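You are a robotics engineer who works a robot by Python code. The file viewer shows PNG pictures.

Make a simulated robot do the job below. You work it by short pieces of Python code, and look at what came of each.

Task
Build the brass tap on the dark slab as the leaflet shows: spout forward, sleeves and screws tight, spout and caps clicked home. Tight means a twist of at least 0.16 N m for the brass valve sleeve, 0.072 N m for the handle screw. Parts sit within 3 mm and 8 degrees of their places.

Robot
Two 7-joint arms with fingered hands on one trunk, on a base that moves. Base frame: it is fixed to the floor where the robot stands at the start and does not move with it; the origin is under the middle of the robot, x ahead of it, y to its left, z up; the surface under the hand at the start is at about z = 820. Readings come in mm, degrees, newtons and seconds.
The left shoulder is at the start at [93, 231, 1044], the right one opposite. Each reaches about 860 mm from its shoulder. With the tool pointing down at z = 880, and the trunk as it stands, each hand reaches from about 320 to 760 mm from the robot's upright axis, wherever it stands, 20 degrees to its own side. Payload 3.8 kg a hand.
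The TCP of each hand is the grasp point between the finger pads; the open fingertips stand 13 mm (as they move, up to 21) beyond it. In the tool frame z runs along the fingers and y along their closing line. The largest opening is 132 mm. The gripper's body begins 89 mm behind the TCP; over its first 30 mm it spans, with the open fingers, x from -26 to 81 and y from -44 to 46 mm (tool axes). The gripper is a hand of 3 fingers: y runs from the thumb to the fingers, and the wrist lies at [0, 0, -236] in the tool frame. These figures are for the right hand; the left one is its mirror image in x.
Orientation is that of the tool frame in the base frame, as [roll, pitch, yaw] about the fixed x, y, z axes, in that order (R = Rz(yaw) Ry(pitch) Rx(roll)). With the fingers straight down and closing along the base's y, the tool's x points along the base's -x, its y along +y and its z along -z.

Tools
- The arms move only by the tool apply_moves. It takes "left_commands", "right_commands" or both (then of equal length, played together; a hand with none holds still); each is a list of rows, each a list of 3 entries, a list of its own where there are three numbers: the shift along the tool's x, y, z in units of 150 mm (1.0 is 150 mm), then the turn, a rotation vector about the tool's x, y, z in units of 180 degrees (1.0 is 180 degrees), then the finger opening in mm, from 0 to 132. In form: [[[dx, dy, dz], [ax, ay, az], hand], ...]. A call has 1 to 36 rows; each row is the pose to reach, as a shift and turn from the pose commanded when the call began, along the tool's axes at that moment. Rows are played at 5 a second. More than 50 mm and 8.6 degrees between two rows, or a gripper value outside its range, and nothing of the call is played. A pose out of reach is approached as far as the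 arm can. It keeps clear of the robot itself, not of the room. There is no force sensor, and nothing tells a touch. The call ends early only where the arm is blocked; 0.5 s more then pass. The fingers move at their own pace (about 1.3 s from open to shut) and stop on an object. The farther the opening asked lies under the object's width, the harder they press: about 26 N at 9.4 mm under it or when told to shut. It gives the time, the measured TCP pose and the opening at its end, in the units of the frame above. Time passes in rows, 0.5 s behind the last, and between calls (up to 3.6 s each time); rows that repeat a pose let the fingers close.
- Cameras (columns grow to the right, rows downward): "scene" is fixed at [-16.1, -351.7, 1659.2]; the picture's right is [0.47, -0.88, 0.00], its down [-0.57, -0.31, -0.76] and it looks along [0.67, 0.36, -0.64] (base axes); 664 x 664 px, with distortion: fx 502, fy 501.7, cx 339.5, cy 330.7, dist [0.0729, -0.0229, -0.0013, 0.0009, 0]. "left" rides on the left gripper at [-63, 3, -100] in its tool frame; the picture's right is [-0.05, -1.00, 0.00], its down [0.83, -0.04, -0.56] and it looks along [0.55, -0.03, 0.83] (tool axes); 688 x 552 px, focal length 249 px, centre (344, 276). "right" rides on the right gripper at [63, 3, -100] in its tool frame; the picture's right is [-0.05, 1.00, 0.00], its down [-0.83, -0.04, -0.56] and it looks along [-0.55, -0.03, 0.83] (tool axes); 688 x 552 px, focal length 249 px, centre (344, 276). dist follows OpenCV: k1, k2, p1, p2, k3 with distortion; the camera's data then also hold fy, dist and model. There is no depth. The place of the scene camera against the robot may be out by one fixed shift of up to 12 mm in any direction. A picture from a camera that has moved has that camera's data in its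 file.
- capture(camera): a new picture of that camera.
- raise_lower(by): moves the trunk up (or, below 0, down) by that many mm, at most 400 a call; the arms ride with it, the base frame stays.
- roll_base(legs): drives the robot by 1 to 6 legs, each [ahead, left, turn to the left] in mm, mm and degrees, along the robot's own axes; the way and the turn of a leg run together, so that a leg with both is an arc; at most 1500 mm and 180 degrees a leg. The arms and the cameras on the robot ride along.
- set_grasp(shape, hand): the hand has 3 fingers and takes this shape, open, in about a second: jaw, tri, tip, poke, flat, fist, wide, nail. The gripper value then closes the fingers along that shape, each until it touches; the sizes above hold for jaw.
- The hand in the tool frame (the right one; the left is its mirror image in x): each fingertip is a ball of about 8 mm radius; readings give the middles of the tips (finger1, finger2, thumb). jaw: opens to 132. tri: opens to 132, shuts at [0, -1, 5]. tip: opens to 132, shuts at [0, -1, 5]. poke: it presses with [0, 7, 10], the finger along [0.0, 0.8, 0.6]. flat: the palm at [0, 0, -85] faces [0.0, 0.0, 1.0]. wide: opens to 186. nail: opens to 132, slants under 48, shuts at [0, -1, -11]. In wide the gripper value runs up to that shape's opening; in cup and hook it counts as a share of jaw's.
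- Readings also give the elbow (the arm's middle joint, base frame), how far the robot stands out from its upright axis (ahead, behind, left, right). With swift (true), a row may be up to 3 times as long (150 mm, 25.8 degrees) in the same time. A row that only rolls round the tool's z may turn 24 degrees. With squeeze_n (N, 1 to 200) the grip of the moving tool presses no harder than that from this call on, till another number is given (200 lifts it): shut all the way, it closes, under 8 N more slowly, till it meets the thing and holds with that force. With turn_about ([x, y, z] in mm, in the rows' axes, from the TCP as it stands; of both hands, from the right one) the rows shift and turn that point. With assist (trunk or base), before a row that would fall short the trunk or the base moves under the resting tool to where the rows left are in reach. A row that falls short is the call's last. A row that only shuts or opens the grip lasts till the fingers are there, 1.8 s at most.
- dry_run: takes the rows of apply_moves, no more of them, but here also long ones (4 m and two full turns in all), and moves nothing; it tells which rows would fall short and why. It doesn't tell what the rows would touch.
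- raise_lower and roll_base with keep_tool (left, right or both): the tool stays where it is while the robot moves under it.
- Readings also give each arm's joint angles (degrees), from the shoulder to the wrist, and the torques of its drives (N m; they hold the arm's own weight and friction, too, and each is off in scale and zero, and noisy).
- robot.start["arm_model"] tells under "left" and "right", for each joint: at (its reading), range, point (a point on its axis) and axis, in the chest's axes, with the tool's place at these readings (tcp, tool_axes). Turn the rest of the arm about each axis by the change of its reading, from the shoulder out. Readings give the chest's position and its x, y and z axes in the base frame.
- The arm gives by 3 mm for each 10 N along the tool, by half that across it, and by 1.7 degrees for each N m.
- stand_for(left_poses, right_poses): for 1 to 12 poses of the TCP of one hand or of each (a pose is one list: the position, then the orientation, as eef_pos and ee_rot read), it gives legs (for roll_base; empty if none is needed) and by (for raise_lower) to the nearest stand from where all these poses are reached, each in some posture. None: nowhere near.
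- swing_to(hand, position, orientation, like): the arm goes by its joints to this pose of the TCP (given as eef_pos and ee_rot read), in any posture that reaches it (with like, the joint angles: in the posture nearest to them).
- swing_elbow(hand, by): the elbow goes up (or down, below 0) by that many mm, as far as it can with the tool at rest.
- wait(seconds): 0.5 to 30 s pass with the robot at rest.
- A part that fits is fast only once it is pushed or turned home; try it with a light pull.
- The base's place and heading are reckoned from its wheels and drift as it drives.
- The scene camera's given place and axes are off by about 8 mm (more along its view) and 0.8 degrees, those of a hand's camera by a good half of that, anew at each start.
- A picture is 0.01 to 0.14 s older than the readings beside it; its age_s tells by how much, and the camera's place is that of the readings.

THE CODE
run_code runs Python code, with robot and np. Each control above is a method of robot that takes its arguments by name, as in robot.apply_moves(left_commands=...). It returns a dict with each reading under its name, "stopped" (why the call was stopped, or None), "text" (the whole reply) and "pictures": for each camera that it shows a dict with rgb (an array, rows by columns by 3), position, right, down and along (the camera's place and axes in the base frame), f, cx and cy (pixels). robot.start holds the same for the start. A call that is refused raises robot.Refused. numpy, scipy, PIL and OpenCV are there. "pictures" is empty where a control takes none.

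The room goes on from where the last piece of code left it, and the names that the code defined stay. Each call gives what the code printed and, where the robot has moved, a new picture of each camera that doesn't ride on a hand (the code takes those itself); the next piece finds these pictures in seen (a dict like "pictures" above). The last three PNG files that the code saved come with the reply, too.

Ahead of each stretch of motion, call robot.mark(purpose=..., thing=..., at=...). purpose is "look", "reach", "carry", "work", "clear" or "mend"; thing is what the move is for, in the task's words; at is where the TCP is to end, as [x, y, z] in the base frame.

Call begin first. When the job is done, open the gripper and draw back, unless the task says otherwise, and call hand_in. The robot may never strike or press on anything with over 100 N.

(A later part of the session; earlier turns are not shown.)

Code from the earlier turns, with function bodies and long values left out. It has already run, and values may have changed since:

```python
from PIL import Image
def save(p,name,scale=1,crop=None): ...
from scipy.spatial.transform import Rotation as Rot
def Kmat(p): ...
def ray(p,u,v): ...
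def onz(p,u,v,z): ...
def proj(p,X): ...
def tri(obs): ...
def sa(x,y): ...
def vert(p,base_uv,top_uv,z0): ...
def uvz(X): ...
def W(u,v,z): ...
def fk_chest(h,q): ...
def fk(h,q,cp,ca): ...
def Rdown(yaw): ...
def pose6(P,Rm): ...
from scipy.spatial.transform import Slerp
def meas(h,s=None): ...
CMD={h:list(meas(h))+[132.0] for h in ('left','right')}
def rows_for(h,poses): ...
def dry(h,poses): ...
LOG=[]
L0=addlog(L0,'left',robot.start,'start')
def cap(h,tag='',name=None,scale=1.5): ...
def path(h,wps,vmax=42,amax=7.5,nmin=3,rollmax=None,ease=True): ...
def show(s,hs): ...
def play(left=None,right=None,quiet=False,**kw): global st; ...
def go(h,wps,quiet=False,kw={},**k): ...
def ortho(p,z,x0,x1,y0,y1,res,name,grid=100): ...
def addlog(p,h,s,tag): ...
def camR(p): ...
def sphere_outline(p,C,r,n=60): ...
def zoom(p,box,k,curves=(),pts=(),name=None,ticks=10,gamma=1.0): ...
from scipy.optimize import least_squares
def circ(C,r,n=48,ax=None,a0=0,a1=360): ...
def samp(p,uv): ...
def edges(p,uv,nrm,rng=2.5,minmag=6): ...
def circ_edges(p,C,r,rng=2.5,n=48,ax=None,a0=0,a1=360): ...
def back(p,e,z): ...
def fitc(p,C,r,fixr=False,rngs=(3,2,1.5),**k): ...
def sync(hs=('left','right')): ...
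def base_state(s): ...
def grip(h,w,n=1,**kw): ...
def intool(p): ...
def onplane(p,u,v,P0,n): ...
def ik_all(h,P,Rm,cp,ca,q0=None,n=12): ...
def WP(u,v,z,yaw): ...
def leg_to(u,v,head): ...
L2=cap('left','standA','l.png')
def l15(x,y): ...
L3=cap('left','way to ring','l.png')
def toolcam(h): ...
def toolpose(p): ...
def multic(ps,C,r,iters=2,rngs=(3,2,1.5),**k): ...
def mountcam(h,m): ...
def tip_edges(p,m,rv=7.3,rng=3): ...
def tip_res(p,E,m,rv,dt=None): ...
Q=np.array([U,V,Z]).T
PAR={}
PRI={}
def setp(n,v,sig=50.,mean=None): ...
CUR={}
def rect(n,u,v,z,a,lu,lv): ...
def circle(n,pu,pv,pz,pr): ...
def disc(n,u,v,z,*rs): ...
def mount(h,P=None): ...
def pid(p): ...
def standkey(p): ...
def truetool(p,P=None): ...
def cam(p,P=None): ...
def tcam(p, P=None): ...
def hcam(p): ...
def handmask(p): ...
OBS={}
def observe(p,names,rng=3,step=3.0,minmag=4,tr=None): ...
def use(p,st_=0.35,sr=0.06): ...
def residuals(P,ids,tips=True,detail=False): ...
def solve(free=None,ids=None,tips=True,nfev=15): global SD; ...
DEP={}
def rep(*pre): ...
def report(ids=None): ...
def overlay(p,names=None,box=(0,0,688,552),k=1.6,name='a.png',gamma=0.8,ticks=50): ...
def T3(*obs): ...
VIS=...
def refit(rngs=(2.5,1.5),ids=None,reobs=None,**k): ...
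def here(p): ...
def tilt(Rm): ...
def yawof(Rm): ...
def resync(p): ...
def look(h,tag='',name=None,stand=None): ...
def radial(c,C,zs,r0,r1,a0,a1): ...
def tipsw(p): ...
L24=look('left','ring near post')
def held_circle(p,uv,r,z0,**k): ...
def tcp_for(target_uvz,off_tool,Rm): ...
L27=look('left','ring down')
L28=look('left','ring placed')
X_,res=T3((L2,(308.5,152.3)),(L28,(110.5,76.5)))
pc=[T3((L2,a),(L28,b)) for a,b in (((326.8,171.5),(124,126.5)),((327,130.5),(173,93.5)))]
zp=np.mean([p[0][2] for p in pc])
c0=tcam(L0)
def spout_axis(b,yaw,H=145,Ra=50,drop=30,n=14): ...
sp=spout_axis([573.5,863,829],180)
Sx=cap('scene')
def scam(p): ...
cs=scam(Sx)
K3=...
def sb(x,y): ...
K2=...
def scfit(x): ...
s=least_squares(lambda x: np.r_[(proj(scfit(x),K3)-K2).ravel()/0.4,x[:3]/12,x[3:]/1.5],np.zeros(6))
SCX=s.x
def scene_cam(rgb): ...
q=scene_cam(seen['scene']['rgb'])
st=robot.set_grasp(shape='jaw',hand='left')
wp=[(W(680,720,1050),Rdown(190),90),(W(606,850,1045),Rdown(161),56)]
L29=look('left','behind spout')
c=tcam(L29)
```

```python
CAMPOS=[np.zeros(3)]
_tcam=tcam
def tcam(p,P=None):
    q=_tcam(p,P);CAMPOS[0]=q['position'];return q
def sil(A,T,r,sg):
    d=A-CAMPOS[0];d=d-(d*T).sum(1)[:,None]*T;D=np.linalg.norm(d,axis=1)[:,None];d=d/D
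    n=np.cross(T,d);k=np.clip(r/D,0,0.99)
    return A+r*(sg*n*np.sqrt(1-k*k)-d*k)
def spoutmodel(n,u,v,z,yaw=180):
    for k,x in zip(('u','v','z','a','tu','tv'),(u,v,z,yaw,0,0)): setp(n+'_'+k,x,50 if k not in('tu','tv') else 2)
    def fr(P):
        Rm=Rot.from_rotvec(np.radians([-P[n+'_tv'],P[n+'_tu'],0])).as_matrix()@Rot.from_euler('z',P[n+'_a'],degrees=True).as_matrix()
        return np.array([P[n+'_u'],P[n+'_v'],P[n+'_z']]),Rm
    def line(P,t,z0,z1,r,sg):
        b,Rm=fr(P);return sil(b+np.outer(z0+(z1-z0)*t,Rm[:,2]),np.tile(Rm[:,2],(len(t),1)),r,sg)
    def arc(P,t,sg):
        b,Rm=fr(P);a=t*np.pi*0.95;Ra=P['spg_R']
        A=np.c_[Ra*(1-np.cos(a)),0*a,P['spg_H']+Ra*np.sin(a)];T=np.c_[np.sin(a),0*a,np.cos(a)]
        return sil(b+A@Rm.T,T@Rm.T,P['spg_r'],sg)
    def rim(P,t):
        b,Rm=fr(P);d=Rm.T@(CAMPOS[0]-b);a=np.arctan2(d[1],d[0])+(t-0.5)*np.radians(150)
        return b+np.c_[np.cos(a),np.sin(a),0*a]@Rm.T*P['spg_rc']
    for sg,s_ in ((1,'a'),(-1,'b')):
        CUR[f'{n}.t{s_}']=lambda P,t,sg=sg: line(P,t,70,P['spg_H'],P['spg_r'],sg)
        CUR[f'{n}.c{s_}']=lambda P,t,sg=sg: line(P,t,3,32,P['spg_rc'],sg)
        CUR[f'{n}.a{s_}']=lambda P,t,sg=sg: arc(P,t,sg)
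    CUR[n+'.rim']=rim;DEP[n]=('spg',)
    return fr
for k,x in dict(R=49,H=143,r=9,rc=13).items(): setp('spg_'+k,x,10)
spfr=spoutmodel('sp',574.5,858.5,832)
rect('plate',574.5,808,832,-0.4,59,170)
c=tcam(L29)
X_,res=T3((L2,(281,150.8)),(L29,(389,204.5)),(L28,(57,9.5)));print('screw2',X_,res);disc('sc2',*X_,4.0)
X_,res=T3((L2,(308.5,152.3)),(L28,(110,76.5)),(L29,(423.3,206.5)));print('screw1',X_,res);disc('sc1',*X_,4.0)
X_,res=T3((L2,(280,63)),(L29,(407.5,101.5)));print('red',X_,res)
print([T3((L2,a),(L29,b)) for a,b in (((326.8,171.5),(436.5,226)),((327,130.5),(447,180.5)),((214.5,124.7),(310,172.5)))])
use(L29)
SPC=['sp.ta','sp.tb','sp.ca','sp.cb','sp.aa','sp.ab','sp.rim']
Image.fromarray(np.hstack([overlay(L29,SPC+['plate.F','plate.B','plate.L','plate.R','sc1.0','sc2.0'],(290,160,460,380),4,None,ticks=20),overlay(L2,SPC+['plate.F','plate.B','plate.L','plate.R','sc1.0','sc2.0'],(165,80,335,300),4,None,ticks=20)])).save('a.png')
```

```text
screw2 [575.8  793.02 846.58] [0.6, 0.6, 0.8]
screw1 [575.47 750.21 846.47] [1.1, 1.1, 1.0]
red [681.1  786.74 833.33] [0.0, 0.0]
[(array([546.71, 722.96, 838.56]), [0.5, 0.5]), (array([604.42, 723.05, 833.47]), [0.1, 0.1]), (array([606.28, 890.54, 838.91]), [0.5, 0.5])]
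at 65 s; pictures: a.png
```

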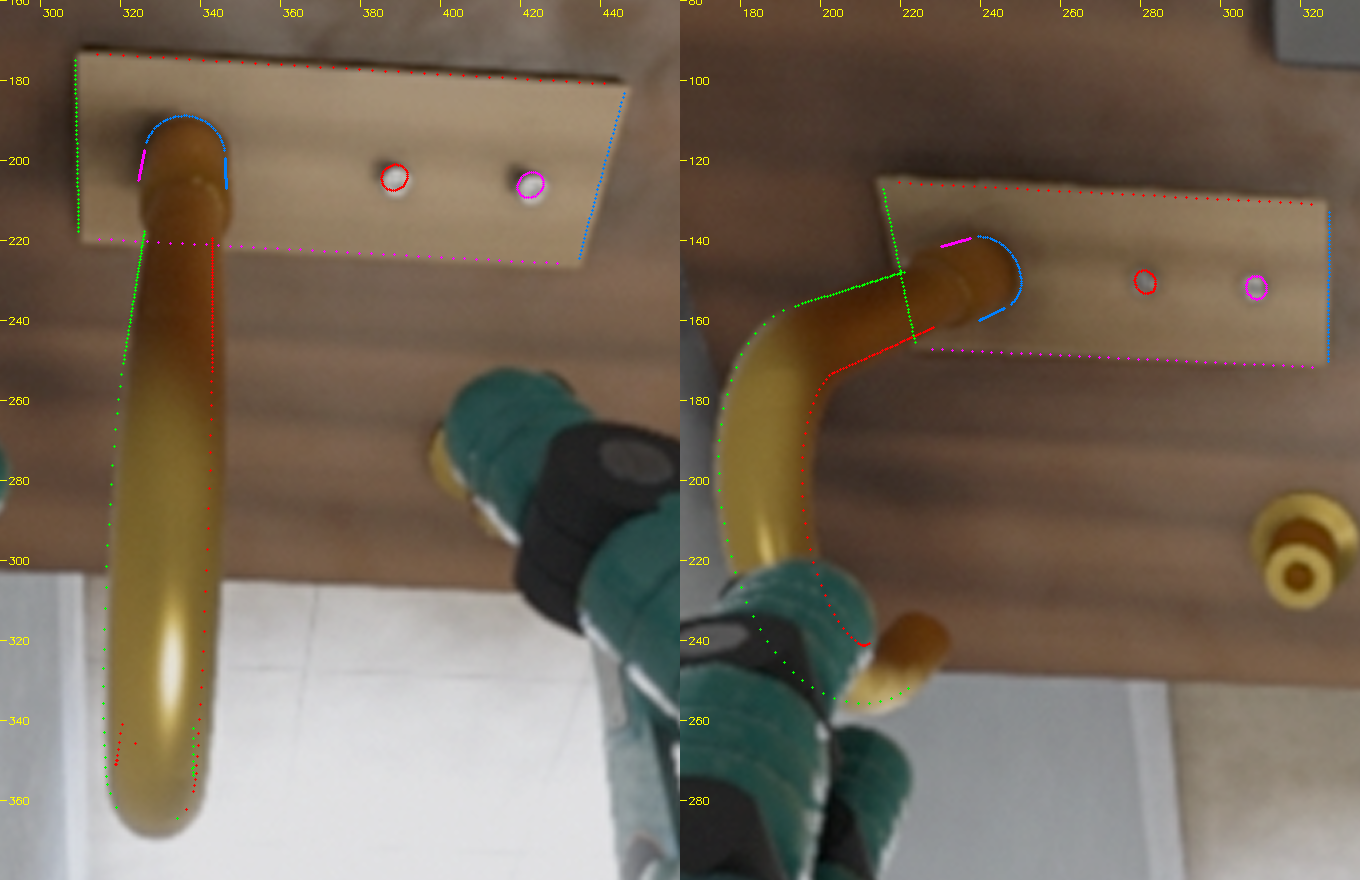

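```python
PAR.update(sp_v=857.5,sp_z=836,plate_z=836,plate_u=575.5,plate_v=807,plate_lv=169,spg_H=140,spg_r=9.5,sc1_r0=4.5,sc2_r0=4.5);PRI['sp_z']=(836,1.5)
PL=['plate.F','plate.B','plate.L','plate.R']
VIS[pid(L29)]=SPC+PL+['sc1.0','sc2.0','slab.F','slab.L','hot.0','edge.0']
VIS[pid(L2)]+=SPC+PL+['sc1.0','sc2.0']
VIS[pid(L28)]+=['plate.F','plate.B','plate.R','sc1.0','sc2.0']
refit((3,2,1.5),reobs=[pid(L2),pid(L28),pid(L29)])
rep('m_left','sp_','spg_','plate_','sc1_','sc2_','hot_','cold_','rp_',f'n{pid(L29)}_');report([pid(L29)])
Image.fromarray(np.hstack([overlay(L29,SPC+PL+['sc1.0','sc2.0'],(290,160,460,380),4,None,ticks=20),overlay(L2,SPC+PL+['sc1.0','sc2.0'],(165,80,335,300),4,None,ticks=20)])).save('a.png')
```

```text
(640.7, 2935, 6) 16.4 s
m_left {'0': '-3.64±0.22', '1': '1.53±0.16', '2': '-6.41±0.41', '3': '0.10±0.04', '4': '0.10±0.04', '5': '-0.15±0.06'}
sp_ {'u': '575.39±0.37', 'v': '858.42±0.31', 'z': '831.38±0.80', 'a': '179.82±0.17', 'tu': '-1.09±0.11', 'tv': '-0.14±0.08'}
spg_ {'R': '49.99±0.27', 'H': '142.72±0.80', 'r': '10.15±0.05', 'rc': '12.69±0.09'}
plate_ {'u': '574.89±0.32', 'v': '808.54±0.27', 'z': '832.98±0.55', 'a': '-0.21±0.10', 'lu': '60.40±0.13', 'lv': '170.41±0.22'}
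sc1_ {'u': '574.32±0.31', 'v': '750.14±0.25', 'z': '844.80±0.57', 'r0': '4.22±0.07'}
sc2_ {'u': '575.33±0.36', 'v': '792.58±0.29', 'z': '847.19±0.59', 'r0': '3.24±0.08'}
hot_ {'u': '714.70±0.21', 'v': '667.81±0.22', 'z': '938.77±0.52', 'r0': '2.36±0.05'}
cold_ {'u': '713.01±0.26', 'v': '448.33±0.38', 'z': '942.25±0.51', 'r0': '2.03±0.05'}
rp_ {'u': '713.62±0.21', 'v': '557.56±0.37', 'z': '888.86±0.70', 'r0': '25.19±0.12'}
n44_ {'0': '0.85±0.26', '1': '0.78±0.26', '2': '-0.21±0.25', '3': '0.06±0.05', '4': '-0.07±0.05', '5': '0.00±0.04'}
44:sp.ta 0.19/0.20(16); 44:sp.tb -0.04/0.05(16); 44:sp.ca -0.16/0.16(16); 44:sp.cb 0.41/0.47(16); 44:sp.aa -0.02/0.19(38); 44:sp.ab -0.08/0.26(42); 44:sp.rim 0.11/0.21(16); 44:plate.F -0.02/0.11(33); 44:plate.B -0.14/0.15(42); 44:plate.L -0.04/0.13(16); 44:plate.R 0.08/0.10(16); 44:sc1.0 0.19/0.23(16); 44:sc2.0 0.40/0.40(12); 44:slab.F -1.30/1.30(37); 44:slab.L 0.14/0.14(45); 44:hot.0 -0.00/0.63(9); 44:edge.0 0.10/0.11(23)
at 65 s; pictures: a.png
```

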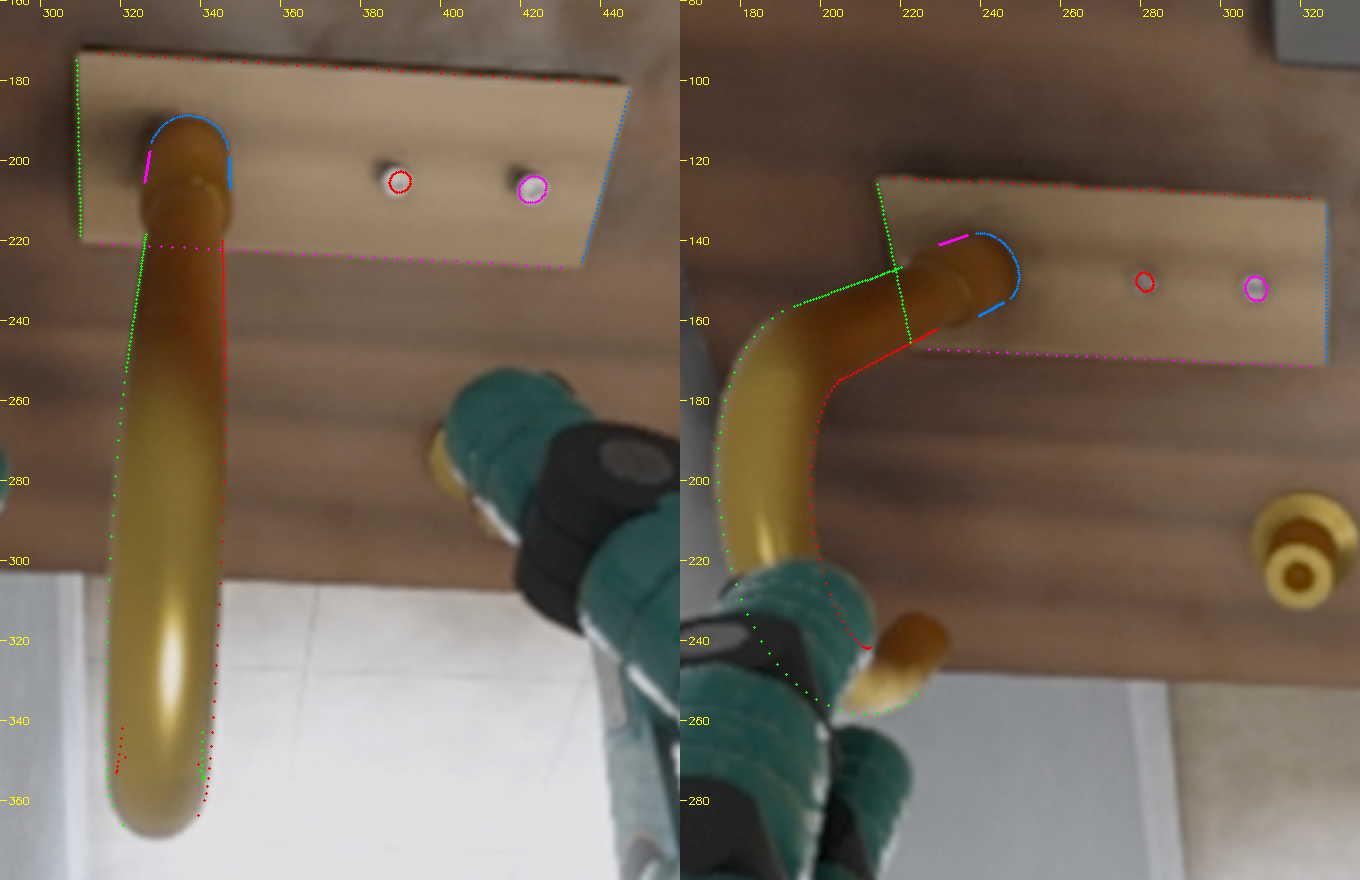

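```python
resync(L29)
Rs=Rdown(161)
r=go('left',[(W(584,857,995),Rs,48),(W(572.6,858.2,966),Rs,42)],vmax=16)
L30=look('left','around spout');print(uvz(st['left_elbow']),st['stands out'])
use(L30);VIS[pid(L30)]=SPC+PL+['sc1.0','sc2.0']
refit((3,1.5),reobs=[pid(L30)],ids=[pid(L2),pid(L29),pid(L30)],tips=False,free=lambda n:n.startswith(('sp','n%d_'%pid(L30))))
rep('sp_','spg_',f'n{pid(L30)}_');report([pid(L30)])
def spout_in_tool(p,n='sp',fr=None):
    b,Rm=(fr or spfr)(PAR);T,Rt=truetool(p);Rt=Q.T@Rt;T=Q.T@T
    bt=Rt.T@(b-T);ax=Rt.T@Rm[:,2];return bt,ax,bt+ax*(5-bt[2])/ax[2],Rt.T@Rm[:,0]
print(spout_in_tool(L30))
overlay(L30,SPC+PL+['sc1.0','sc2.0'],(240,130,500,480),3,'a.png',ticks=20)
```

```text
left t 67.4 pos [820.9 623.9 963.2] rot [179.9, 0.1, 160.8] w 40.5 err [ 0.09 -1.12 -2.8 ] rerr [0.06, -0.13, -0.2] q [103.7, 111.1, -84.7, 103.8, -74.3, 84.4, -74.2] elbow [561.3, 770.7, 1220.7]
around spout # 45 tool uvz [572.03 857.56 962.85] err uvz [-0.57 -0.64 -3.15] tilt [0.05 0.03] yaw 160.92 w 40.5
[ 279.8   911.45 1220.7 ] [635.0, 280.0, 612.0, 509.0]
(430.7, 1318, 3) 1.4 s
sp_ {'u': '575.58±0.14', 'v': '858.50±0.07', 'z': '832.86±0.56', 'a': '179.88±0.10', 'tu': '-1.23±0.09', 'tv': '-0.13±0.04'}
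spg_ {'R': '49.73±0.24', 'H': '141.74±0.61', 'r': '10.23±0.03', 'rc': '13.05±0.06'}
n45_ {'0': '0.44±0.13', '1': '-1.55±0.07', '2': '0.01±0.16', '3': '0.05±0.03', '4': '-0.10±0.05', '5': '0.03±0.05'}
45:sp.ta 0.13/0.23(20); 45:sp.tb 0.04/0.08(20); 45:sp.ca -0.26/0.26(16); 45:sp.cb 0.23/0.37(16); 45:sp.aa -0.03/0.17(35); 45:sp.ab 0.07/0.10(38); 45:sp.rim 0.01/0.10(15); 45:plate.F 0.14/0.14(42); 45:plate.B -0.31/0.31(59); 45:plate.L 0.10/0.11(20); 45:plate.R 0.07/0.08(20); 45:sc1.0 -0.13/0.16(15); 45:sc2.0 0.05/0.51(9)
(array([ -2.56,   2.16, 130.  ]), array([ 0.02, -0.  , -1.  ]), array([0.08, 1.97, 5.  ]), array([1.  , 0.  , 0.02]))
at 67 s; pictures: scene, a.png
```

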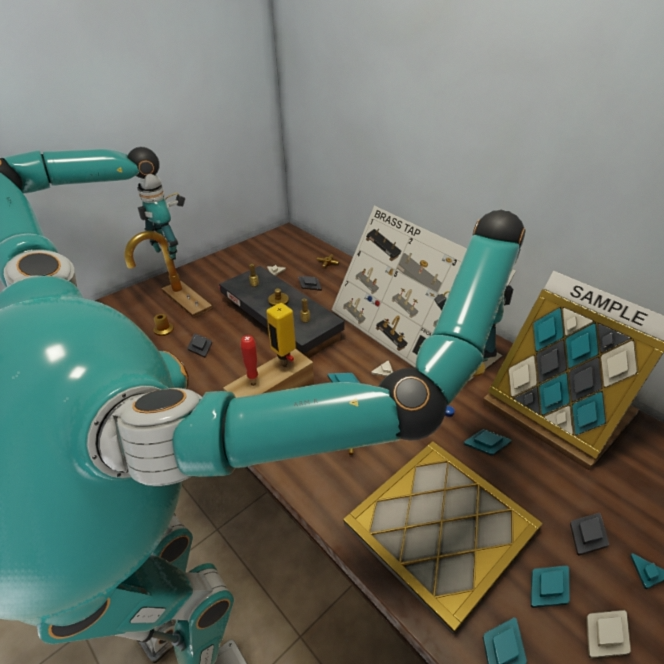

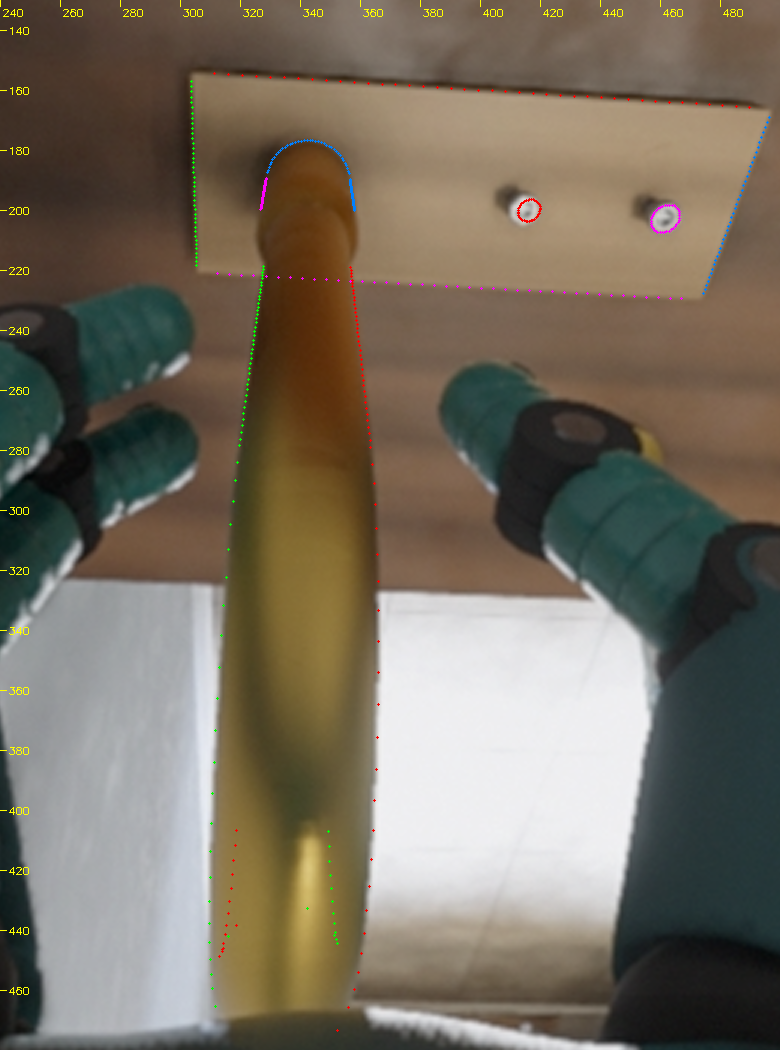

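```python
P=CMD['left'][0].copy()
r=play(left=[(P,Rs,0)]*4,squeeze_n=200);print(r['left_fingertips'])
L31=look('left','spout gripped')
robot.mark(purpose='carry',thing='spout',at=[float(x) for x in W(714,557.7,1020)])
r=go('left',[(P+W(-0.6,0,35),Rs,0),(P+W(-0.6,-2,75),Rs,0)],vmax=12);print(r['left_fingertips'])
L32=look('left','spout lifted')
Image.fromarray(np.hstack([zoom(p,(260,130,440,480),2.8,ticks=20,gamma=0.8) for p in (L31,L32)])).save('a.png')
```

```text
left t 69.1 pos [821.2 623.5 962.8] rot [179.9, 0.1, 160.8] w 11.3 err [ 0.39 -1.52 -3.2 ] rerr [0.06, -0.13, -0.2] q [103.6, 111.1, -84.7, 103.8, -74.3, 84.4, -74.1] elbow [559.0, 768.3, 1222.3]
[[-12.2, 13.4, 5.8], [12.7, 15.7, 4.6], [-0.6, -12.1, 3.3]]
spout gripped # 46 tool uvz [572.42 857.27 962.37] err uvz [-0.18 -0.93 -3.63] tilt [0.06 0.03] yaw 160.93 w 11.3
left t 70.9 pos [ 820.3  621.7 1039.9] rot [180.0, 0.2, 160.9] w 10.3 err [ 0.71 -1.63 -1.1 ] rerr [-0.07, -0.19, -0.1] q [108.3, 110.6, -76.6, 99.3, -72.1, 97.5, -74.3] elbow [562.8, 766.5, 1227.9]
[[-12.6, 13.3, 4.6], [12.7, 15.7, 4.6], [0.5, -12.0, 4.5]]
spout lifted # 47 tool uvz [ 573.3   855.68 1038.83] err uvz [ 1.3  -0.52 -2.17] tilt [-0.25  0.05] yaw 160.91 w 10.3
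at 71 s; pictures: scene, a.png
```

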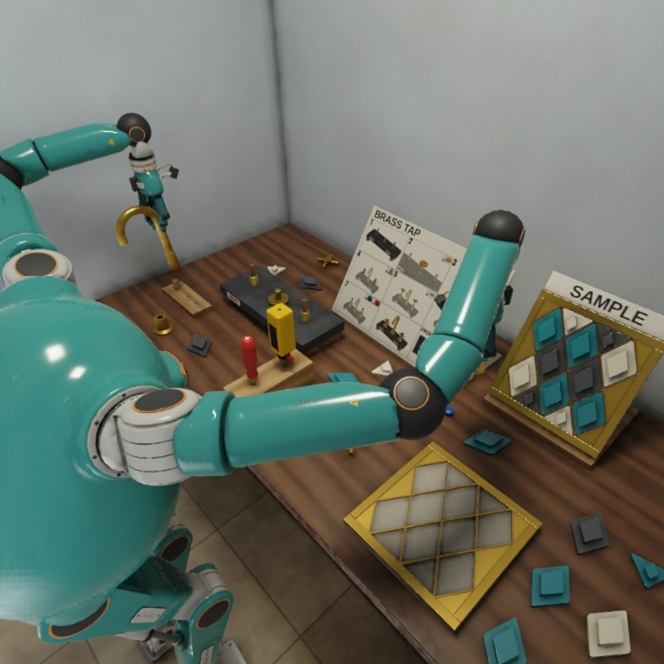

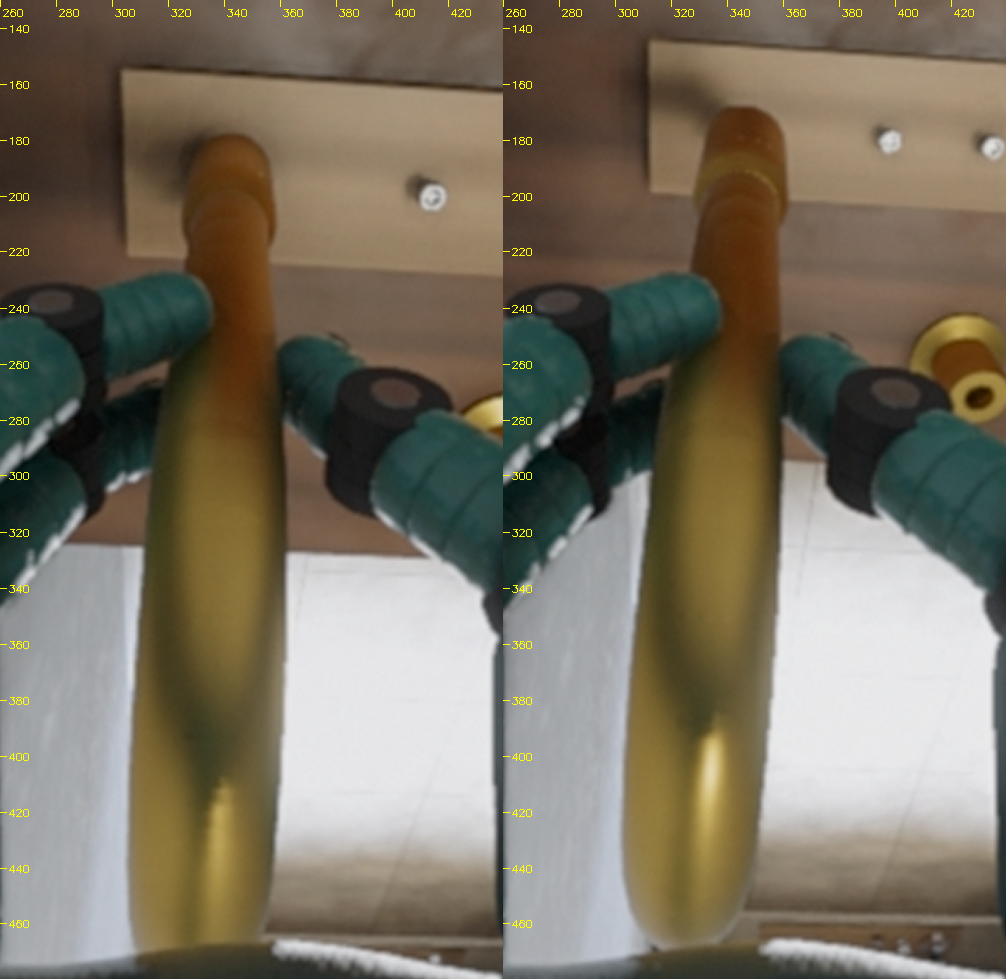

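```python
HF=np.diag([-1.,1,-1])
def heldpic(p):
    q={k:v for k,v in p.items() if k not in('id','T0')};q['T0']=(np.zeros(3),Q@HF);q['stand']='held';LOG.append(q);pid(q);return q
hfr=spoutmodel('hs',2.5,2,-130)
for k in ('tu','tv'): PRI['hs_'+k]=(0,20)
PRI['hs_z']=(-130,1.5)
HSC=[n.replace('sp.','hs.') for n in SPC]
def fit_held(p,names,pre,rngs=(3,2,1.5),pts=None):
    q=heldpic(p);i=pid(q);VIS[i]=names
    for rng in rngs:
        observe(q,names,rng);o=solve(free=lambda n:n.startswith(pre),ids=[i],tips=False)
    d=residuals(PAR,[i],detail=True);print(o,' '.join(f'{n.split(".")[1]}:{np.median(x):.2f}({len(x)})' for (j,n),x in d.items()));rep(pre)
    del VIS[i]
    for k in [k for k in OBS if k[0]==i]: del OBS[k]
    return q
def held_spout():
    b,Rm=hfr(PAR);return HF@b,HF@Rm    # tool frame
PAR.update(hs_u=2.5,hs_v=2,hs_z=-130,hs_tu=-1.2,hs_tv=0)
q1=fit_held(L31,HSC,'hs_',(4,3,2,1.5))
im1=overlay(q1,HSC,(260,130,440,480),2.8,None,ticks=20)
PAR.update(hs_u=10.5,hs_v=-2,hs_tu=-4.8,hs_tv=2.0)
q2=fit_held(L32,HSC,'hs_',(5,3,2,1.5))
im2=overlay(q2,HSC,(260,130,440,480),2.8,None,ticks=20)
L33=look('left','spout lifted b')
q3=fit_held(L33,HSC,'hs_',(3,2,1.5))
Image.fromarray(np.hstack([im1,im2])).save('a.png');print(held_spout())
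```

```text
(41.6, 139, 1) ta:0.13(12) tb:0.01(4) ca:-0.11(16) cb:0.17(16) aa:-0.07(36) ab:-0.03(40) rim:-0.01(15)
hs_ {'u': '2.41±0.16', 'v': '2.30±0.07', 'z': '-128.78±0.35', 'a': '179.77±0.12', 'tu': '-1.48±0.18', 'tv': '0.35±0.03'}
(30.6, 141, 2) ta:-0.00(14) tb:-0.00(7) ca:-0.22(16) cb:0.09(16) aa:0.03(35) ab:-0.00(37) rim:-0.09(16)
hs_ {'u': '10.53±0.17', 'v': '-0.86±0.06', 'z': '-131.07±0.34', 'a': '178.93±0.12', 'tu': '-5.20±0.20', 'tv': '1.78±0.03'}
spout lifted b # 50 tool uvz [ 573.3   855.68 1038.83] err uvz [ 1.3  -0.52 -2.17] tilt [-0.25  0.05] yaw 160.91 w 10.3
(31.1, 139, 3) ta:-0.01(14) tb:0.02(7) ca:-0.23(16) cb:0.09(16) aa:0.05(32) ab:-0.02(38) rim:-0.10(16)
hs_ {'u': '10.56±0.17', 'v': '-0.86±0.06', 'z': '-131.01±0.29', 'a': '178.89±0.13', 'tu': '-5.24±0.18', 'tv': '1.78±0.03'}
(array([-10.56,  -0.86, 131.01]), array([[ 1.  ,  0.02,  0.09],
       [ 0.02, -1.  ,  0.03],
       [ 0.09, -0.03, -1.  ]]))
at 71 s; pictures: a.png
```

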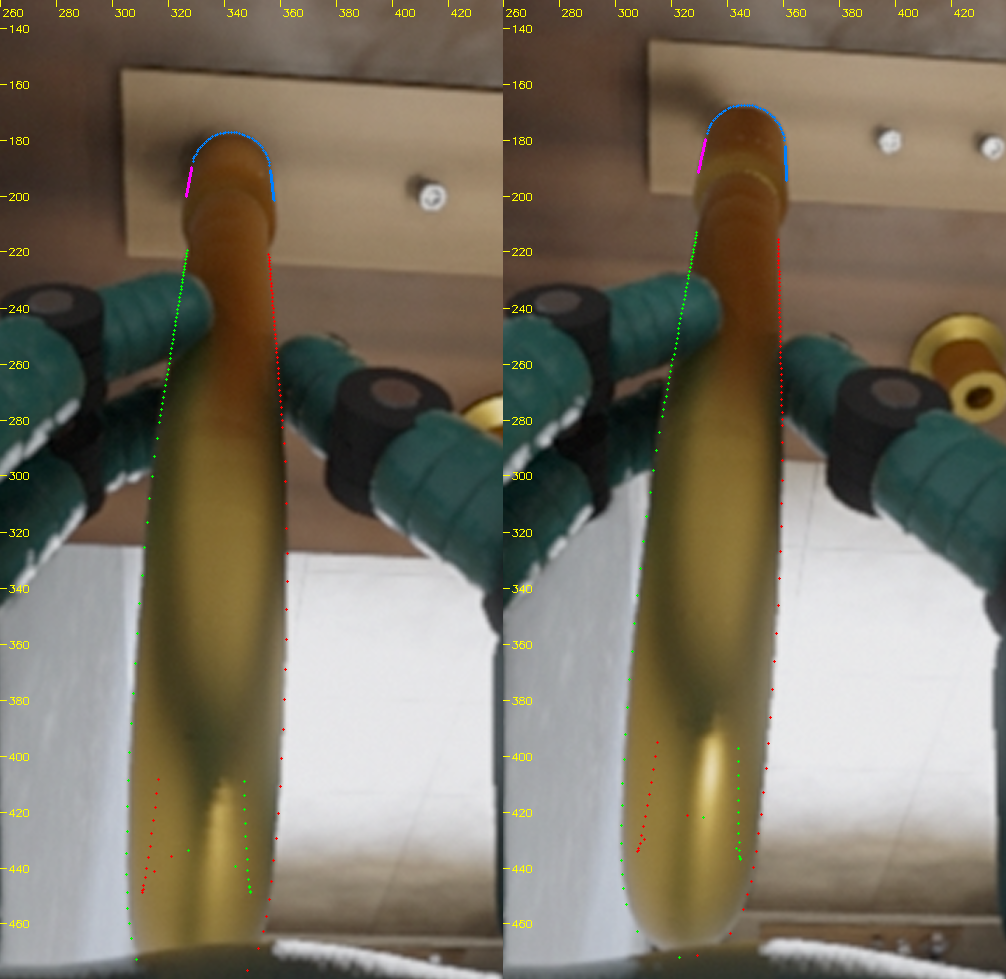

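```python
SLA=PAR['slab_a']
def spout_tool(bottom_uvz,yaw=None):
    b,Rst=held_spout();Rt=Q@Rot.from_euler('z',180+SLA if yaw is None else yaw,degrees=True).as_matrix()@Rst.T
    return Q@np.array(bottom_uvz,float)-Rt@b,Rt
resync(L33)
w1=spout_tool([625,780,962]);w2=spout_tool([690,660,965]);w3=spout_tool([713,584,937])
wp=[(w[0],w[1],0) for w in (w1,w2,w3)]
print(dry('left',wp+[(*spout_tool([714,557.7,885]),0)]))
r=go('left',wp,vmax=25)
L34=look('left','spout near post')
q=fit_held(L34,HSC,'hs_',(5,3,2,1.5))
Image.fromarray(np.hstack([overlay(q,HSC,(260,100,460,480),2.6,None,ticks=20),overlay(L34,['rp.0','mid.0','hot.0','cold.0','slab.F','slab.B'],(200,60,560,440),2.6,None,ticks=20)])).save('a.png')
```

```text
every row is in reach
left fingertips at the last pose, as now bent (base frame): [[872.0, 300.0, 1010.0], [850.0, 309.0, 1013.0], [853.0, 280.0, 1012.0]]
left t 74.1 pos [ 865.   315.7 1067.6] rot [177.9, -5.3, 162.0] w 10.3 err [ 0.33 -0.84 -0.79] rerr [0.31, -0.04, 0.06] q [124.7, 60.9, -83.6, 73.8, -69.3, 103.7, -47.0] elbow [715.4, 541.7, 1249.5]
spout near post # 52 tool uvz [ 714.96  580.17 1066.33] err uvz [ 0.45 -0.63 -2.05] tilt [ 5.31 -1.82] yaw 162.14 w 10.3
(24.9, 149, 2) ta:0.02(14) tb:-0.09(7) ca:-0.04(16) cb:0.01(16) aa:-0.09(49) ab:0.04(32) rim:0.01(15)
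hs_ {'u': '11.56±0.14', 'v': '-1.40±0.06', 'z': '-130.95±0.30', 'a': '178.82±0.11', 'tu': '-5.09±0.19', 'tv': '2.00±0.03'}
at 74 s; pictures: scene, a.png
```

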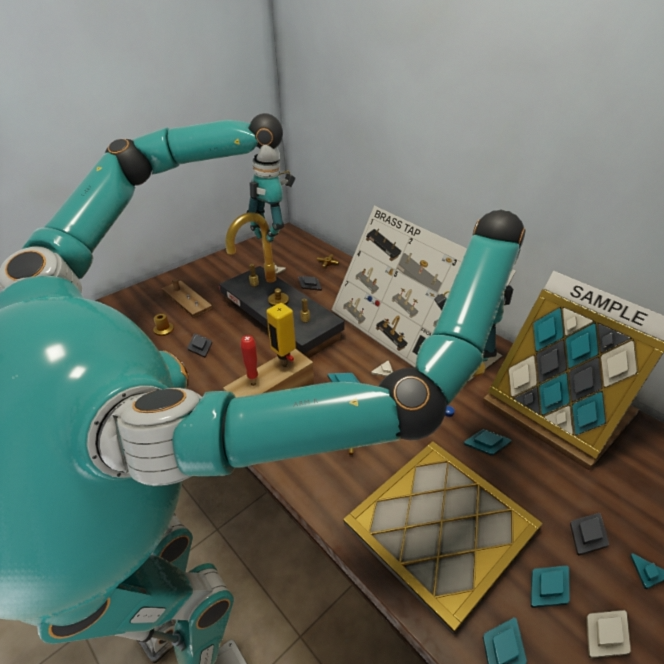

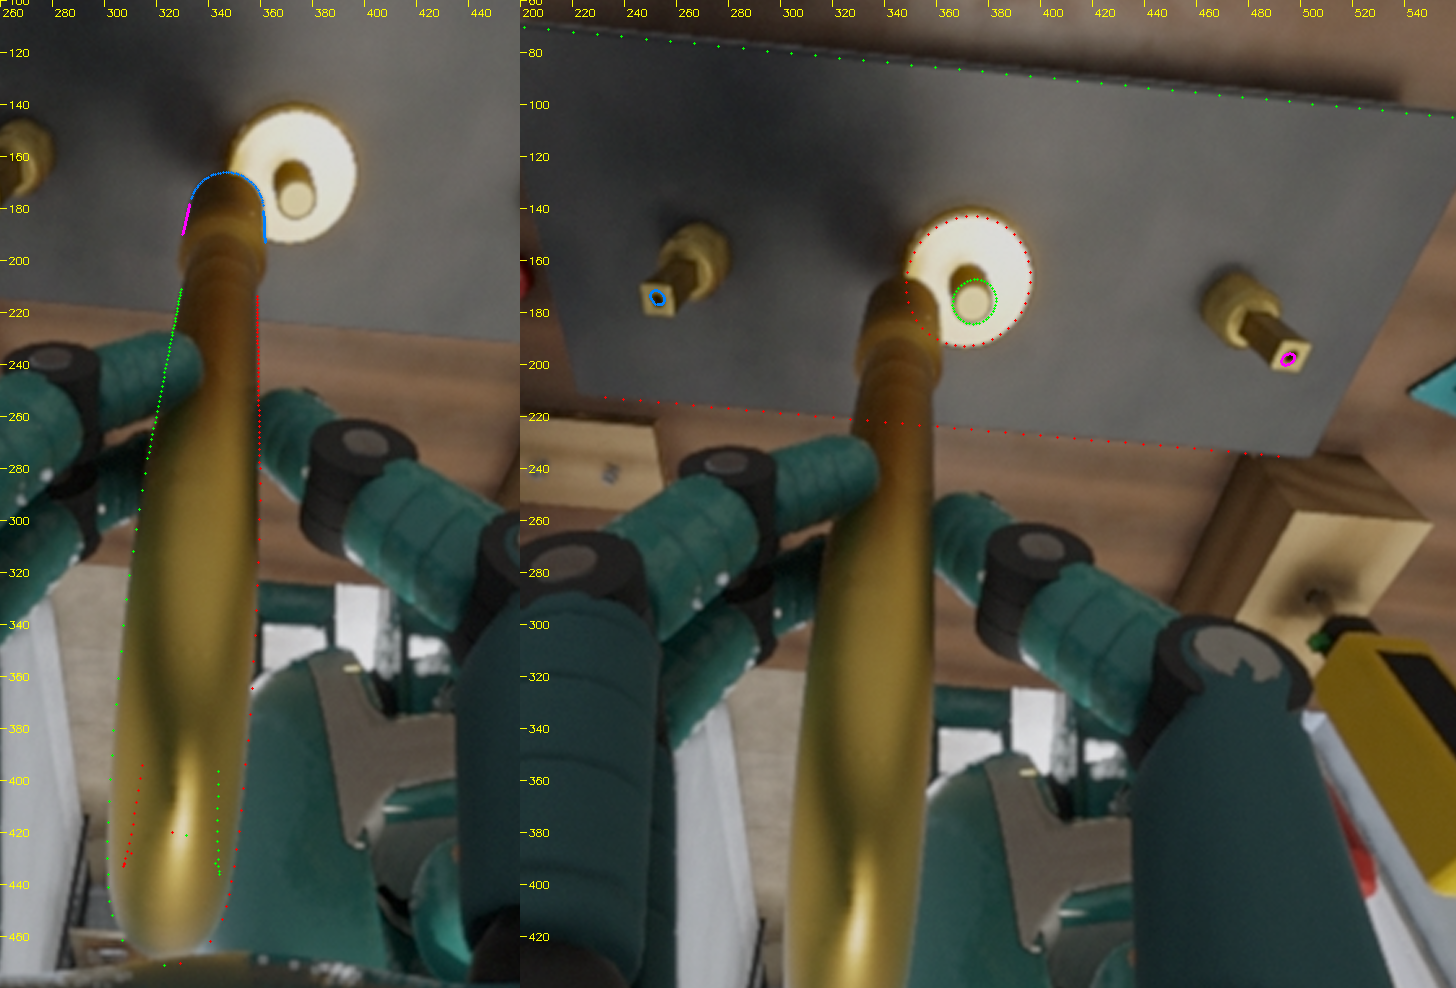

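```python
for n in list(PRI):
    if n[0]=='n' and n[1].isdigit(): PRI[n]=(0,0.6 if int(n[-1])<3 else 0.07)
def use(p,st_=0.6,sr=0.07):
    i=pid(p)
    if f'n{i}_0' not in PAR:
        for k in range(6): setp(f'n{i}_{k}',0,st_ if k<3 else sr)
def localize(p,names,rngs=(3,2,1.5),keep=True,extra=()):
    i=pid(p);use(p)
    for rng in rngs:
        observe(p,names,rng);o=solve(free=lambda n:n.startswith((f'n{i}_',)+tuple(extra)),ids=[i],tips=False)
    d=residuals(PAR,[i],detail=True)
    print('loc',o,np.array([PAR[f'n{i}_{k}'] for k in range(6)]),' '.join(f'{n}:{np.median(x):.2f}/{np.median(np.abs(x)):.2f}({len(x)})' for (j,n),x in d.items()))
    if keep: VIS[i]=list(names)
    else:
        for k in [k for k in OBS if k[0]==i]: del OBS[k]
# drop the moved spout's curves and the bevel-biased slab edge from later fits
for i in list(VIS):
    VIS[i]=[n for n in VIS[i] if not n.startswith('sp.')]
for k in [k for k in OBS if k[1].startswith('sp.')]: del OBS[k]
VIS[pid(L29)].remove('slab.F');OBS.pop((pid(L29),'slab.F'))
localize(L34,['rp.0','hot.0','cold.0','slab.B'])
refit((1.5,),reobs=[pid(L34),pid(L29)],free=lambda n:not n.startswith(('sp','hs','S')))
rep('m_left','slab_','hot_','cold_','rp_','mid_',f'n{pid(L34)}_');report([pid(L34)])
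def spout_world(p):
    T,Rm=truetool(p);b,Rst=held_spout();Rw=Q.T@Rm@Rst
    return Q.T@(T+Rm@b),np.degrees(Rw[:2,2]),np.degrees(np.arctan2(Rw[1,0],Rw[0,0]))%360
print(spout_world(L34))
```

```text
loc (59.7, 130, 1) [ 0.02  0.33 -0.29 -0.05  0.   -0.12] rp.0:0.15/0.22(44) hot.0:-0.32/0.44(16) cold.0:-0.19/0.57(16) slab.B:-0.13/0.23(54)
(489.5, 2915, 4) 2.6 s
m_left {'0': '-3.73±0.24', '1': '1.32±0.18', '2': '-6.23±0.43', '3': '0.08±0.04', '4': '0.07±0.04', '5': '-0.10±0.07'}
slab_ {'u': '713.73±0.26', 'v': '557.89±0.29', 'z': '879.42±0.54', 'a': '-0.33±0.07', 'lu': '137.98±0.20', 'lv': '357.63±0.44'}
hot_ {'u': '714.65±0.27', 'v': '667.90±0.27', 'z': '938.69±0.56', 'r0': '2.32±0.05'}
cold_ {'u': '713.31±0.33', 'v': '447.74±0.39', 'z': '941.43±0.54', 'r0': '1.99±0.05'}
rp_ {'u': '713.72±0.27', 'v': '557.54±0.32', 'z': '888.06±0.62', 'r0': '25.33±0.08'}
mid_ {'u': '714.36±0.28', 'v': '556.24±0.45', 'z': '911.72±0.72', 'r0': '8.22±0.06'}
n52_ {'0': '-0.02±0.33', '1': '0.36±0.35', '2': '-0.16±0.32', '3': '-0.03±0.07', '4': '0.01±0.06', '5': '-0.12±0.05'}
52:rp.0 0.13/0.16(44); 52:hot.0 -0.28/0.28(16); 52:cold.0 -0.13/0.24(16); 52:slab.B -0.01/0.14(51)
(array([714.25, 583.4 , 934.74]), array([0.18, 0.13]), 179.76310033987025)
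at 74 s; pictures: none, as the robot has not moved
```

```python
MID=np.array([713.9,557.6,913.5])
resync(L34)
w=spout_tool([MID[0],MID[1],919.5])
r=go('left',[(w[0]+W(0,4,7),w[1],0),(w[0],w[1],0)],vmax=9)
L35=look('left','spout over post')
q=fit_held(L35,HSC,'hs_',(3,2,1.5))
localize(L35,['rp.0','hot.0','cold.0','slab.B'])
print(spout_world(L35))
overlay(L35,['rp.0','mid.0','hot.0','cold.0','slab.B'],(200,100,500,240),4,'a.png',ticks=20)
```

```text
left t 75.4 pos [ 855.1  290.6 1053.4] rot [177.9, -5.4, 162.0] w 10.3 err [-0.56 -1.13  2.48] rerr [0.18, 0.26, 0.01] q [123.8, 58.1, -83.4, 74.7, -69.4, 101.8, -43.7] elbow [718.6, 527.2, 1243.4]
spout over post # 54 tool uvz [ 713.62  552.61 1051.96] err uvz [-0.45 -1.81  1.04] tilt [ 5.32 -1.89] yaw 162.01 w 10.3
(40.6, 153, 3) ta:0.07(14) tb:-0.02(8) ca:0.11(16) cb:-0.23(16) aa:-0.21(52) ab:0.08(33) rim:0.07(14)
hs_ {'u': '12.31±0.15', 'v': '-1.62±0.06', 'z': '-131.13±0.37', 'a': '178.80±0.11', 'tu': '-5.46±0.21', 'tv': '2.04±0.03'}
loc (27.5, 112, 1) [ 0.66 -0.08 -0.96 -0.07 -0.04 -0.06] rp.0:0.06/0.16(36) hot.0:-0.27/0.27(16) cold.0:-0.11/0.25(16) slab.B:-0.04/0.13(44)
(array([714.51, 555.54, 919.31]), array([-0.22,  0.12]), 179.65747153883925)
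at 75 s; pictures: scene, a.png
```

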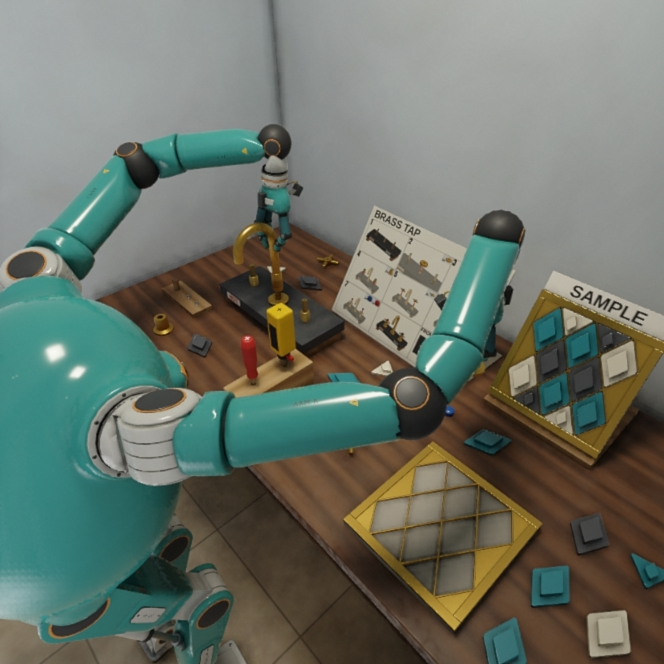

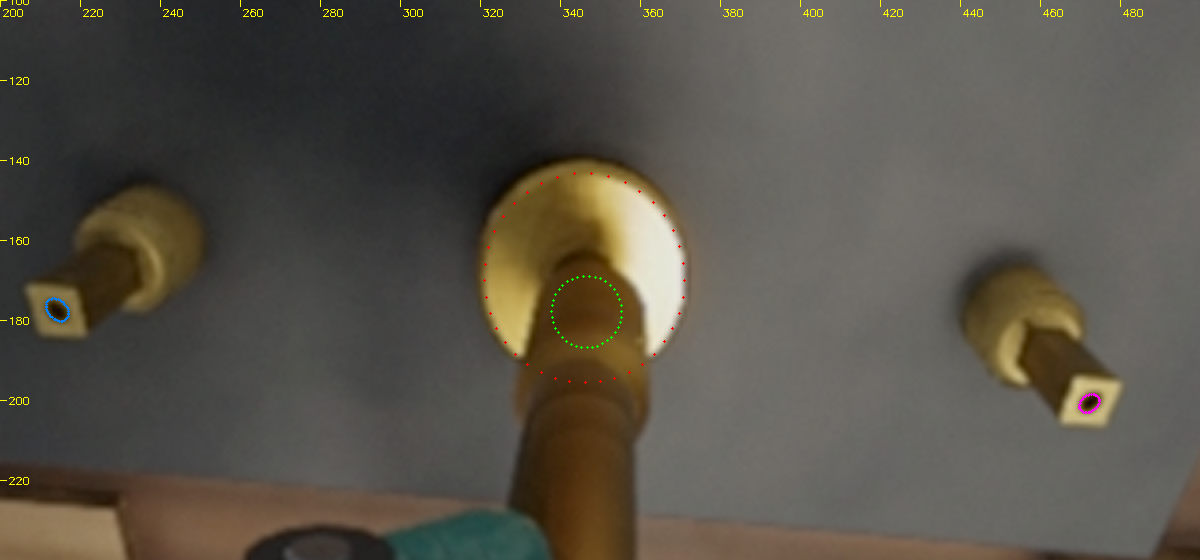

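```python
def nudge(h,d,n=3,w=None,Rm=None,**kw):
    P,R_,w0=CMD[h];w=w0 if w is None else w
    if Rm is None: Rm=R_
    Sl=Slerp([0,1],Rot.from_matrix([R_,Rm]))
    ts=[0.5-0.5*np.cos(np.pi*(i+1)/n) for i in range(n)]
    return play(**{h:[(P+W(*d)*t,Sl(t).as_matrix(),w) for t in ts]},**kw)
r=nudge('left',(-0.8,1.7,-3),2)
L36=look('left','spout over post 2')
q=fit_held(L36,HSC,'hs_',(2,1.5))
localize(L36,['rp.0','hot.0','cold.0','slab.B'])
print(spout_world(L36))
```

```text
left t 76.2 pos [ 856.   292.  1050.2] rot [177.9, -5.2, 162.0] w 10.3 err [ 0.54 -1.6   2.28] rerr [0.12, 0.07, 0.01] q [123.4, 58.7, -83.4, 75.6, -69.5, 101.4, -43.6] elbow [719.3, 531.0, 1241.9]
spout over post 2 # 56 tool uvz [ 713.27  555.76 1049.06] err uvz [ 0.   -0.35  1.14] tilt [ 5.25 -1.87] yaw 162.03 w 10.3
(38.3, 150, 3) ta:0.07(15) tb:-0.07(7) ca:0.11(16) cb:-0.21(16) aa:-0.10(48) ab:-0.08(34) rim:0.03(14)
hs_ {'u': '12.19±0.16', 'v': '-1.72±0.06', 'z': '-130.97±0.27', 'a': '178.78±0.11', 'tu': '-5.49±0.19', 'tv': '2.10±0.03'}
loc (28.2, 112, 1) [-0.28 -0.23 -0.97 -0.08 -0.   -0.08] rp.0:0.09/0.15(35) hot.0:-0.32/0.32(16) cold.0:-0.07/0.31(16) slab.B:-0.04/0.15(45)
(array([713.32, 558.06, 916.58]), array([-0.3 ,  0.21]), 179.63900177326408)
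at 76 s; pictures: scene
```

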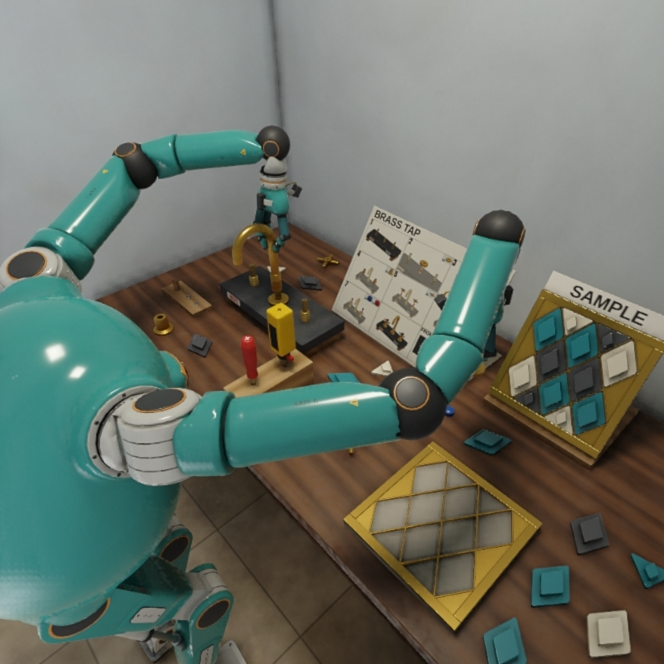

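```python
r=nudge('left',(0.3,-0.3,-14),5)
L37=look('left','spout entering')
q=fit_held(L37,HSC,'hs_',(3,2,1.5))
localize(L37,['rp.0','hot.0','cold.0','slab.B'])
print(spout_world(L37),st['left_joint torques'])
overlay(L37,['rp.0','hot.0','cold.0','slab.B'],(200,100,500,240),4,'a.png',ticks=20)
```

```text
left t 77.5 pos [ 856.6  292.8 1034.2] rot [177.9, -5.3, 162.0] w 10.4 err [ 0.96 -0.42  0.28] rerr [0.15, 0.17, 0.01] q [121.9, 58.9, -83.6, 76.8, -70.2, 99.8, -43.2] elbow [721.0, 535.1, 1234.7]
spout entering # 58 tool uvz [ 713.77  555.54 1033.22] err uvz [ 0.21 -0.28 -0.7 ] tilt [ 5.21 -1.92] yaw 161.98 w 10.4
(38.7, 150, 2) ta:0.05(15) tb:-0.10(7) ca:0.05(16) cb:-0.08(16) aa:-0.09(55) ab:0.02(31) rim:-0.03(10)
hs_ {'u': '12.77±0.15', 'v': '-2.40±0.06', 'z': '-131.45±0.27', 'a': '179.01±0.12', 'tu': '-5.63±0.20', 'tv': '2.42±0.03'}
loc (28.3, 119, 1) [-0.4   0.17 -0.64 -0.08  0.02 -0.07] rp.0:0.05/0.13(40) hot.0:-0.23/0.23(16) cold.0:0.01/0.27(16) slab.B:-0.01/0.14(47)
(array([714.17, 557.61, 900.5 ]), array([-0.46,  0.49]), 179.8477741737537) [12.71, 2.89, 5.66, -1.87, 0.08, 0.14, 0.0]
at 78 s; pictures: scene, a.png
```

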